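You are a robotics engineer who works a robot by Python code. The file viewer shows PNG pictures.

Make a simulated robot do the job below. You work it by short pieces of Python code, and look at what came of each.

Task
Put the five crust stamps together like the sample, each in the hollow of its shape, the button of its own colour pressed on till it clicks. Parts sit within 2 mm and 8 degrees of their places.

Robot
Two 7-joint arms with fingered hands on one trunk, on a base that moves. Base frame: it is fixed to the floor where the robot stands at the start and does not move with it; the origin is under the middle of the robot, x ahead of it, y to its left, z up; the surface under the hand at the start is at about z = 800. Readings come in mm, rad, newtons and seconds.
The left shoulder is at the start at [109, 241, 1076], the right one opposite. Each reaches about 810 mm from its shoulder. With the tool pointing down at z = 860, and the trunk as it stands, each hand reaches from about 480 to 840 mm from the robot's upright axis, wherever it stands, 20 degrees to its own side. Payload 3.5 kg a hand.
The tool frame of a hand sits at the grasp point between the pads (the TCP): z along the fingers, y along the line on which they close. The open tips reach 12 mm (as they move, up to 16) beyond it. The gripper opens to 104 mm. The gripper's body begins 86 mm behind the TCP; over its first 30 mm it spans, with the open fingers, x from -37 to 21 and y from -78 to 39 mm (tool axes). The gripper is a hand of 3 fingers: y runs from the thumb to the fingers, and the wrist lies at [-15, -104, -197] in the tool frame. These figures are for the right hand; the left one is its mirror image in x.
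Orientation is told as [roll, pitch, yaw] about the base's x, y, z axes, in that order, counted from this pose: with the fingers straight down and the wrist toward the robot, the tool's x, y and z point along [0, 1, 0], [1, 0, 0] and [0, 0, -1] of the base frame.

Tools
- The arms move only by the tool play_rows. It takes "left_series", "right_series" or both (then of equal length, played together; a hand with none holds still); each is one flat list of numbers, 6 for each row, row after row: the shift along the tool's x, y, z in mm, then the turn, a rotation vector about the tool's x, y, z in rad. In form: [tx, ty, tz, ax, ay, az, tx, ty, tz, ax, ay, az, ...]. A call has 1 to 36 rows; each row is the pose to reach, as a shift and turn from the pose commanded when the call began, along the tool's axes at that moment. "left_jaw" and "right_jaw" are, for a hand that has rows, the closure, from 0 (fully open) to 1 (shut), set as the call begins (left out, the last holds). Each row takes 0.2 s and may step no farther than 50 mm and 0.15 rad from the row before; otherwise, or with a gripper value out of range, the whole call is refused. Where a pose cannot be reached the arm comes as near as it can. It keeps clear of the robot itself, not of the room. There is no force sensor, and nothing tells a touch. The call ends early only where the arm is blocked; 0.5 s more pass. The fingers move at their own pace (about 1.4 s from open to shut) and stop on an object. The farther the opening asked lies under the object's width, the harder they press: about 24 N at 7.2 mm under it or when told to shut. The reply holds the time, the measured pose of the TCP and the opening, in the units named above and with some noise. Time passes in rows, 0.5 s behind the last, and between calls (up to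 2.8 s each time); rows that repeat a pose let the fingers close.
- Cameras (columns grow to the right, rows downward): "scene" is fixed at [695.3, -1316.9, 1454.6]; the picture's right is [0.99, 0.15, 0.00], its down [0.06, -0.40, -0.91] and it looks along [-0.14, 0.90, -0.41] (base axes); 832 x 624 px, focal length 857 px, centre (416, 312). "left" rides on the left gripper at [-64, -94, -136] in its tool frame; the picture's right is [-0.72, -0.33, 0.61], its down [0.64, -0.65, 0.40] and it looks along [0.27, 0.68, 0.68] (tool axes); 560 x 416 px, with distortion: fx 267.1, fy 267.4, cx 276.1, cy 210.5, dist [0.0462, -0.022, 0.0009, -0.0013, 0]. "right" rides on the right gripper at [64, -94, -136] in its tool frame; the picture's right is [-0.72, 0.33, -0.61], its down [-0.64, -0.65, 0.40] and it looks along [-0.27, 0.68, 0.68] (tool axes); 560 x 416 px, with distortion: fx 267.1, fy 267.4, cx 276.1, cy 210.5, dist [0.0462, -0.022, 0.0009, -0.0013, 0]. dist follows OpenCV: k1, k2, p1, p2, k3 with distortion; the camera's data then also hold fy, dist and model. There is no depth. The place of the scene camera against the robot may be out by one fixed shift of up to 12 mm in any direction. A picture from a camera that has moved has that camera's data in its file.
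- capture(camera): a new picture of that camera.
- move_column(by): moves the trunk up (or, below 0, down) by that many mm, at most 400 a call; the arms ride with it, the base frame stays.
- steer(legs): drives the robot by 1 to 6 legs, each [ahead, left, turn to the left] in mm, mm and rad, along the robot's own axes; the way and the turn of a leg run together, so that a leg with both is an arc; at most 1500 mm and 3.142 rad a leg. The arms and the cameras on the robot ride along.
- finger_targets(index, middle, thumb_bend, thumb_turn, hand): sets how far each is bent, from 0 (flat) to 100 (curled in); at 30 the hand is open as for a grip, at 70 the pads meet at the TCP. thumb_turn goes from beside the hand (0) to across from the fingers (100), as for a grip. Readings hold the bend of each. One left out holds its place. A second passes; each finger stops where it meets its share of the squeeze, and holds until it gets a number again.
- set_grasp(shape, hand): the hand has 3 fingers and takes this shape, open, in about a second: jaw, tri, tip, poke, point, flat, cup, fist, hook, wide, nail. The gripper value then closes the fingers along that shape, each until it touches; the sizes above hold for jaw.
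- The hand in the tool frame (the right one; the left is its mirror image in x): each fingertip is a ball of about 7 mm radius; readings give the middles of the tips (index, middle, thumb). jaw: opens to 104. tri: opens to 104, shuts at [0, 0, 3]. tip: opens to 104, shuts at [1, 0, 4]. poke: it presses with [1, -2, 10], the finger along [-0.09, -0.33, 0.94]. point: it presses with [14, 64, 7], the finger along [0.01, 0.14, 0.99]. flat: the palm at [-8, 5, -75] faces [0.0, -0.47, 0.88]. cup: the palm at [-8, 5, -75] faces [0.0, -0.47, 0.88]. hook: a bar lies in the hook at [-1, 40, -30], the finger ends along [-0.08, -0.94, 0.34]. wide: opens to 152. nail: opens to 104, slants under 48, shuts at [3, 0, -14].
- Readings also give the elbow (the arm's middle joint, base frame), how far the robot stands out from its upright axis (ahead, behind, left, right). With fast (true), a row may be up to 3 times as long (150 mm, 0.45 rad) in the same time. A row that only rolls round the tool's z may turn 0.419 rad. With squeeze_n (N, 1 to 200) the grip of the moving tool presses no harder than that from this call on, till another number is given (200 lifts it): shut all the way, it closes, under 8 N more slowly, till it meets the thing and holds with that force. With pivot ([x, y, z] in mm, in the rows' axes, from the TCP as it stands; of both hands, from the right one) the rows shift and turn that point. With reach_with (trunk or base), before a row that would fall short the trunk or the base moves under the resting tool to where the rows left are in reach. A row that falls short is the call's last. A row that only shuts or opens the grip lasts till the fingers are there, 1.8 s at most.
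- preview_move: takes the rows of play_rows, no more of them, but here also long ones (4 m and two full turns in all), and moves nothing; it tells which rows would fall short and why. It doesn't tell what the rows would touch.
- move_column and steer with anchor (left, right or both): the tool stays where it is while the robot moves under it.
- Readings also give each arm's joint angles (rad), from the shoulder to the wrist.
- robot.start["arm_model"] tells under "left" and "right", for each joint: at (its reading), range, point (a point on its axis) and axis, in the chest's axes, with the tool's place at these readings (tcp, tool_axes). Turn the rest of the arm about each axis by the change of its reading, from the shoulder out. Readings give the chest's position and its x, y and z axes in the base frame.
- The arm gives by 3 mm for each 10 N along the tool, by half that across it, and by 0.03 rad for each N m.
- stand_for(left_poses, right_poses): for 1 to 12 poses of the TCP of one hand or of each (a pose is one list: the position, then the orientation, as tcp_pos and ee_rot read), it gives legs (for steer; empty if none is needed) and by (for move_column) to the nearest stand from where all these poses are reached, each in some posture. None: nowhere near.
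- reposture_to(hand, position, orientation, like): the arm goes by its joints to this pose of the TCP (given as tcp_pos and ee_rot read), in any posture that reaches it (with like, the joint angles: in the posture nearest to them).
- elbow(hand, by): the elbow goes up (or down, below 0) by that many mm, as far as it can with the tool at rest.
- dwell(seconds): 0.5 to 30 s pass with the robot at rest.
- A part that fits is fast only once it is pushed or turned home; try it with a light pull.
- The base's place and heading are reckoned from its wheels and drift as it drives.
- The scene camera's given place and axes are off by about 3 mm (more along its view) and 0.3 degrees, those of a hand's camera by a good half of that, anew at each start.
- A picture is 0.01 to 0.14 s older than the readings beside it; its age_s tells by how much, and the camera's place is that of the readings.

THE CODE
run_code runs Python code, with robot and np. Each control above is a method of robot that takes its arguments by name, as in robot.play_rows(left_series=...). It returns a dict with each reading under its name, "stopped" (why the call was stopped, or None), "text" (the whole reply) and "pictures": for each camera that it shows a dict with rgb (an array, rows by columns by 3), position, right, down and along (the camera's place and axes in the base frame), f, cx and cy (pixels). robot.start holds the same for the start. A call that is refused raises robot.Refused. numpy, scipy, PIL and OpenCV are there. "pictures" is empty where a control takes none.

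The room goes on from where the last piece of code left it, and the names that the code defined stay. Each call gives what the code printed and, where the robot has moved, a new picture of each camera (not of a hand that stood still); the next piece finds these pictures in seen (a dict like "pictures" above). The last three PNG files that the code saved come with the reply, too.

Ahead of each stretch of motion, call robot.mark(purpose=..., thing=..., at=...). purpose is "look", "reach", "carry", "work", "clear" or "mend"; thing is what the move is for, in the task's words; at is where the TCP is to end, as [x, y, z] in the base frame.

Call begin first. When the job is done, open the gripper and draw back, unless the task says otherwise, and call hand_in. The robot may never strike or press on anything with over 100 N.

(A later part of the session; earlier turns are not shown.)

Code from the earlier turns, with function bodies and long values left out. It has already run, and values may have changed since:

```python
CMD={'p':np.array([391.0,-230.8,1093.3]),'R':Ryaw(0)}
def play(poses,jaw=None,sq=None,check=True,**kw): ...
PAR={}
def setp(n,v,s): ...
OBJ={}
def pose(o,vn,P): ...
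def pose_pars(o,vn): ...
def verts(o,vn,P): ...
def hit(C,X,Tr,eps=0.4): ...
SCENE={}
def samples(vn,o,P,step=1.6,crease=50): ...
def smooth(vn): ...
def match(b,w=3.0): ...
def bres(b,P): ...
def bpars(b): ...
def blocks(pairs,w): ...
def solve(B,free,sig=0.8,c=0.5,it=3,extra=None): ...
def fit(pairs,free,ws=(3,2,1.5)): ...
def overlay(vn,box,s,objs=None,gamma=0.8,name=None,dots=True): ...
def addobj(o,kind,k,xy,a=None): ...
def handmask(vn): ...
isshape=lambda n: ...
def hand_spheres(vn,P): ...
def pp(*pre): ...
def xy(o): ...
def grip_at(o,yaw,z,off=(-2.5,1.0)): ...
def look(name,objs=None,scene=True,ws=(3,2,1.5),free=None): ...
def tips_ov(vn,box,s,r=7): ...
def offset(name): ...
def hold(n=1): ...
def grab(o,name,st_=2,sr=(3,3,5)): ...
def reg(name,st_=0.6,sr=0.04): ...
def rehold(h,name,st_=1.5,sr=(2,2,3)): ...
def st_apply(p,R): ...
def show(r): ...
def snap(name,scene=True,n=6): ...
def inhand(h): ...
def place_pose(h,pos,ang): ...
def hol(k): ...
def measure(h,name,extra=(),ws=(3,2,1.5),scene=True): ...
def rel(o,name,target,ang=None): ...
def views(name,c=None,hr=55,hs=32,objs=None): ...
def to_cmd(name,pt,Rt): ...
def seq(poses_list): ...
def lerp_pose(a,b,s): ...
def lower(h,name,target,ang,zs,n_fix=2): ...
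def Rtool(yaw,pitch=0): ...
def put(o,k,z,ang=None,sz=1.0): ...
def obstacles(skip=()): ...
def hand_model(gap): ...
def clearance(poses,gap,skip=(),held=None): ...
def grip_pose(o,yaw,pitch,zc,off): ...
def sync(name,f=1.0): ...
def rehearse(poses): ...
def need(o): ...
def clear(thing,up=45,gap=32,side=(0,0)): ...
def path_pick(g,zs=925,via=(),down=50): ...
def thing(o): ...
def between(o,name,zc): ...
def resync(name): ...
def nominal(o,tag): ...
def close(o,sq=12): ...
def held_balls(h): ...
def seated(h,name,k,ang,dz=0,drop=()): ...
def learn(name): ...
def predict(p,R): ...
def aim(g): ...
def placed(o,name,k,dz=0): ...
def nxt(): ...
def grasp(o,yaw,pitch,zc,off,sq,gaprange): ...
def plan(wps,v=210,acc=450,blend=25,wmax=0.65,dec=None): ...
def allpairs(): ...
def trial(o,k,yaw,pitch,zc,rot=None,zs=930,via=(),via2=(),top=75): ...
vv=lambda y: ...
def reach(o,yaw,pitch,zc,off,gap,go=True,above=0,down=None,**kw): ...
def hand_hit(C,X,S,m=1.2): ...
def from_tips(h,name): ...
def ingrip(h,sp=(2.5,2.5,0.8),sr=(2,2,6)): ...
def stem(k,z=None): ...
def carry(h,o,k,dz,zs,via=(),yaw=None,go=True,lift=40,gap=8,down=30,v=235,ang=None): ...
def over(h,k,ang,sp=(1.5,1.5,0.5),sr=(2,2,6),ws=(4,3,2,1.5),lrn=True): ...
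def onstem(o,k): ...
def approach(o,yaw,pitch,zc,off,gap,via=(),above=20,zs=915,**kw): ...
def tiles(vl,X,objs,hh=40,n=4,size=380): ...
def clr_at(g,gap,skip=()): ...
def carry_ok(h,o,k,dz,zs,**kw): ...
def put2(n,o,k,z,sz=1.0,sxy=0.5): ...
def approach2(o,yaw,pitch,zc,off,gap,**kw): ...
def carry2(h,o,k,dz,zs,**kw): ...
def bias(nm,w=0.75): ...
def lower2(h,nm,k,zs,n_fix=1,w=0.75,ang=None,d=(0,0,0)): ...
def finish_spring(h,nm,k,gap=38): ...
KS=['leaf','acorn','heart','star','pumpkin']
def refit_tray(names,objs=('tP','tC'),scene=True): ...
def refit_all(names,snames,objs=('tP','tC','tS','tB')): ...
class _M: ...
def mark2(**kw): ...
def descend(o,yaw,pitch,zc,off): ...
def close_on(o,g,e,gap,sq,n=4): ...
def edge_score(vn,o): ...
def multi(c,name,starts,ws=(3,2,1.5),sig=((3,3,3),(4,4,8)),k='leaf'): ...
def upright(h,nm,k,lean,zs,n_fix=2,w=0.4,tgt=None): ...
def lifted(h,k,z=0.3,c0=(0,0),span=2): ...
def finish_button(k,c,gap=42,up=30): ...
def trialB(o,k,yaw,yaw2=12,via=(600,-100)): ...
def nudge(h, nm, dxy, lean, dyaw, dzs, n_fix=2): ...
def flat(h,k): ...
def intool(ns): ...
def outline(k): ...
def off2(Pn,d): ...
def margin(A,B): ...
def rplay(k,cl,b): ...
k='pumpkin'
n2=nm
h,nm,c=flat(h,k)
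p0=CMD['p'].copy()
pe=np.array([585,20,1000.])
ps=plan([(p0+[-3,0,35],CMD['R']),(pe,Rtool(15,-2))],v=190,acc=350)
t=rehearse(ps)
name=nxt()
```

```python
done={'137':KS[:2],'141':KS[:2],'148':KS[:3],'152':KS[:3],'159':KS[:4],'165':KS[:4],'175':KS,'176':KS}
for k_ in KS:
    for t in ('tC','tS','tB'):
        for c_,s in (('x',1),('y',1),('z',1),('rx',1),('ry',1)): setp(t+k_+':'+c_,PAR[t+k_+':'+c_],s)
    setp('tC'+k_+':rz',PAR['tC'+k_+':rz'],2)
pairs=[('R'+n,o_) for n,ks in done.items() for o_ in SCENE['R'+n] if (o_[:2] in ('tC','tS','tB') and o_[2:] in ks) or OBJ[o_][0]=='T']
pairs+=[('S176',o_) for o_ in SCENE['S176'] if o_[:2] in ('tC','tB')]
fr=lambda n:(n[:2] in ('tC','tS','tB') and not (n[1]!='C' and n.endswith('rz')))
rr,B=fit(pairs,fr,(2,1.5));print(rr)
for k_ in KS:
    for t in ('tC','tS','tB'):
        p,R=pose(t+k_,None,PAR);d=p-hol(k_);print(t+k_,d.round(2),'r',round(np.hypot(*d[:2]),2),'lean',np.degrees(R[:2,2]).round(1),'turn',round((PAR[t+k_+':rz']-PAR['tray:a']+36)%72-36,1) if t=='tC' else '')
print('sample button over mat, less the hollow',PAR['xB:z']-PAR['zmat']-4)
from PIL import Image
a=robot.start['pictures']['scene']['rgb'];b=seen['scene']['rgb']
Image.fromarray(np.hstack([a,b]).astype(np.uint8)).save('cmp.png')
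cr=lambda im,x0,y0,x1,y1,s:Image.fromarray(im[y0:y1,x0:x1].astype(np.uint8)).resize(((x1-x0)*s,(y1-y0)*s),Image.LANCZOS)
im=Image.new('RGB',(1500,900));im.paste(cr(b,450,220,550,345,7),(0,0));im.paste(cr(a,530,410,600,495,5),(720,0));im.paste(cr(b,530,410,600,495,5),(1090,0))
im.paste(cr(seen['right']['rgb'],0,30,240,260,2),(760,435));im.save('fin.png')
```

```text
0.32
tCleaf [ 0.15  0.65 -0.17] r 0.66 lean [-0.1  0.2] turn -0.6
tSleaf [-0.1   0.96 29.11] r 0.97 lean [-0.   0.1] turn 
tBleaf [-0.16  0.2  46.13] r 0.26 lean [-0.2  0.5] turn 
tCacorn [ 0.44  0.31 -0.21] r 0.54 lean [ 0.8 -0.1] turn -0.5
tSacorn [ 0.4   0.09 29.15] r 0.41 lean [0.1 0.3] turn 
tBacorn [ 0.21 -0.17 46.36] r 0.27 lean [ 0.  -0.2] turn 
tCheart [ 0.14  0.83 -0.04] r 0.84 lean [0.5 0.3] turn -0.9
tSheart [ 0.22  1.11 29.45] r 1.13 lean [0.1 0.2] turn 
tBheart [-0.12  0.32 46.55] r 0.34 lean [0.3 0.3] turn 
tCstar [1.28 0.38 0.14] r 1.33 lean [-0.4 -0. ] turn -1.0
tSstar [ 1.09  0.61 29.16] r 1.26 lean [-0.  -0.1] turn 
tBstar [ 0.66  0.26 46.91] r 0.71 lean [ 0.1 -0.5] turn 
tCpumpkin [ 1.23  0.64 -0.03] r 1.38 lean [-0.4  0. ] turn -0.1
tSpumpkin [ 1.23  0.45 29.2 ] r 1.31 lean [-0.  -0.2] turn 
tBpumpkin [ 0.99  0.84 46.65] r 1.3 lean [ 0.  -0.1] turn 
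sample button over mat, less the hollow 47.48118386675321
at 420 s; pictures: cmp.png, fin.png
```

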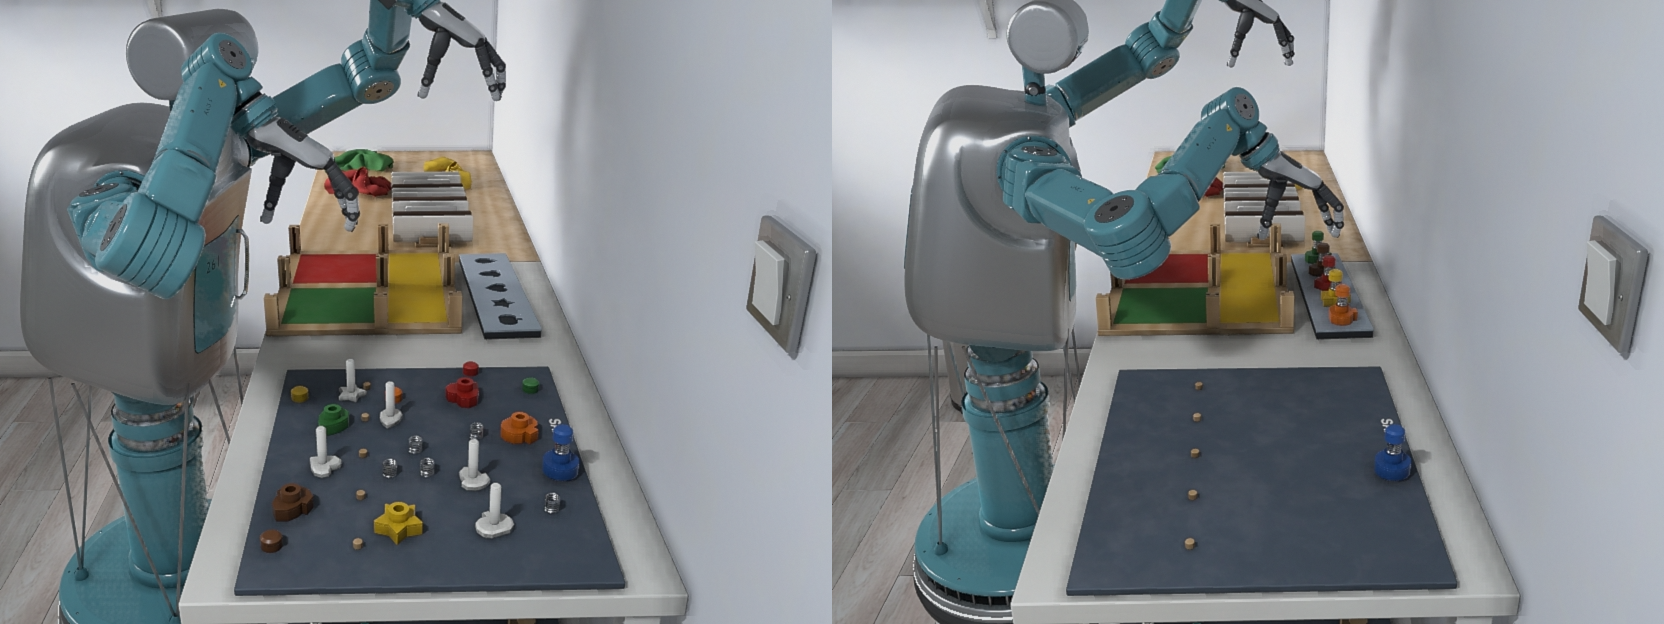

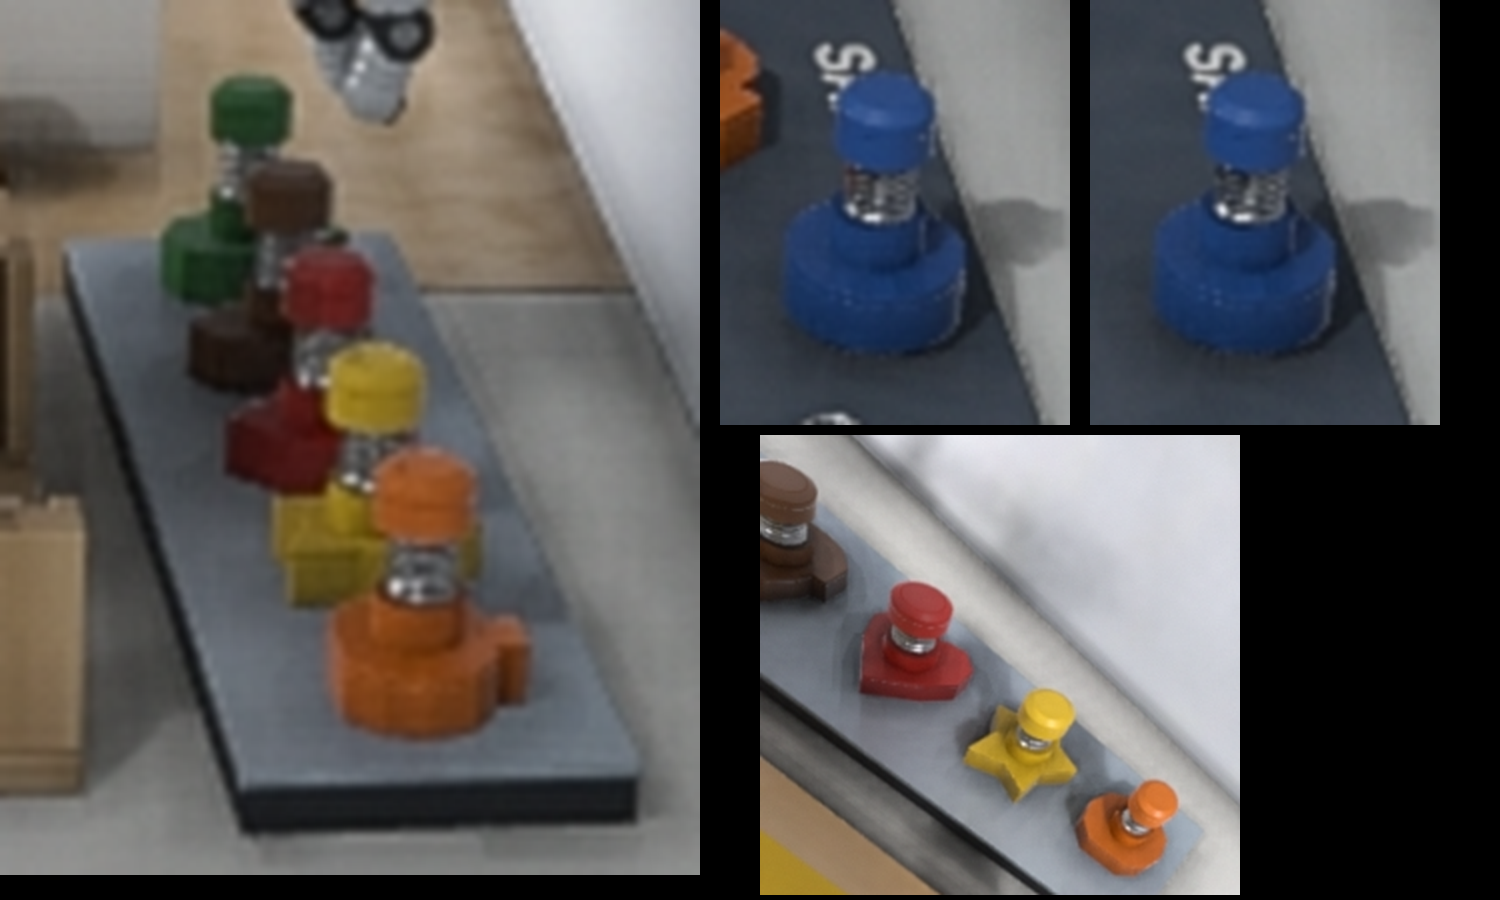

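Request:
hand_in()

```text
Handed in.
```

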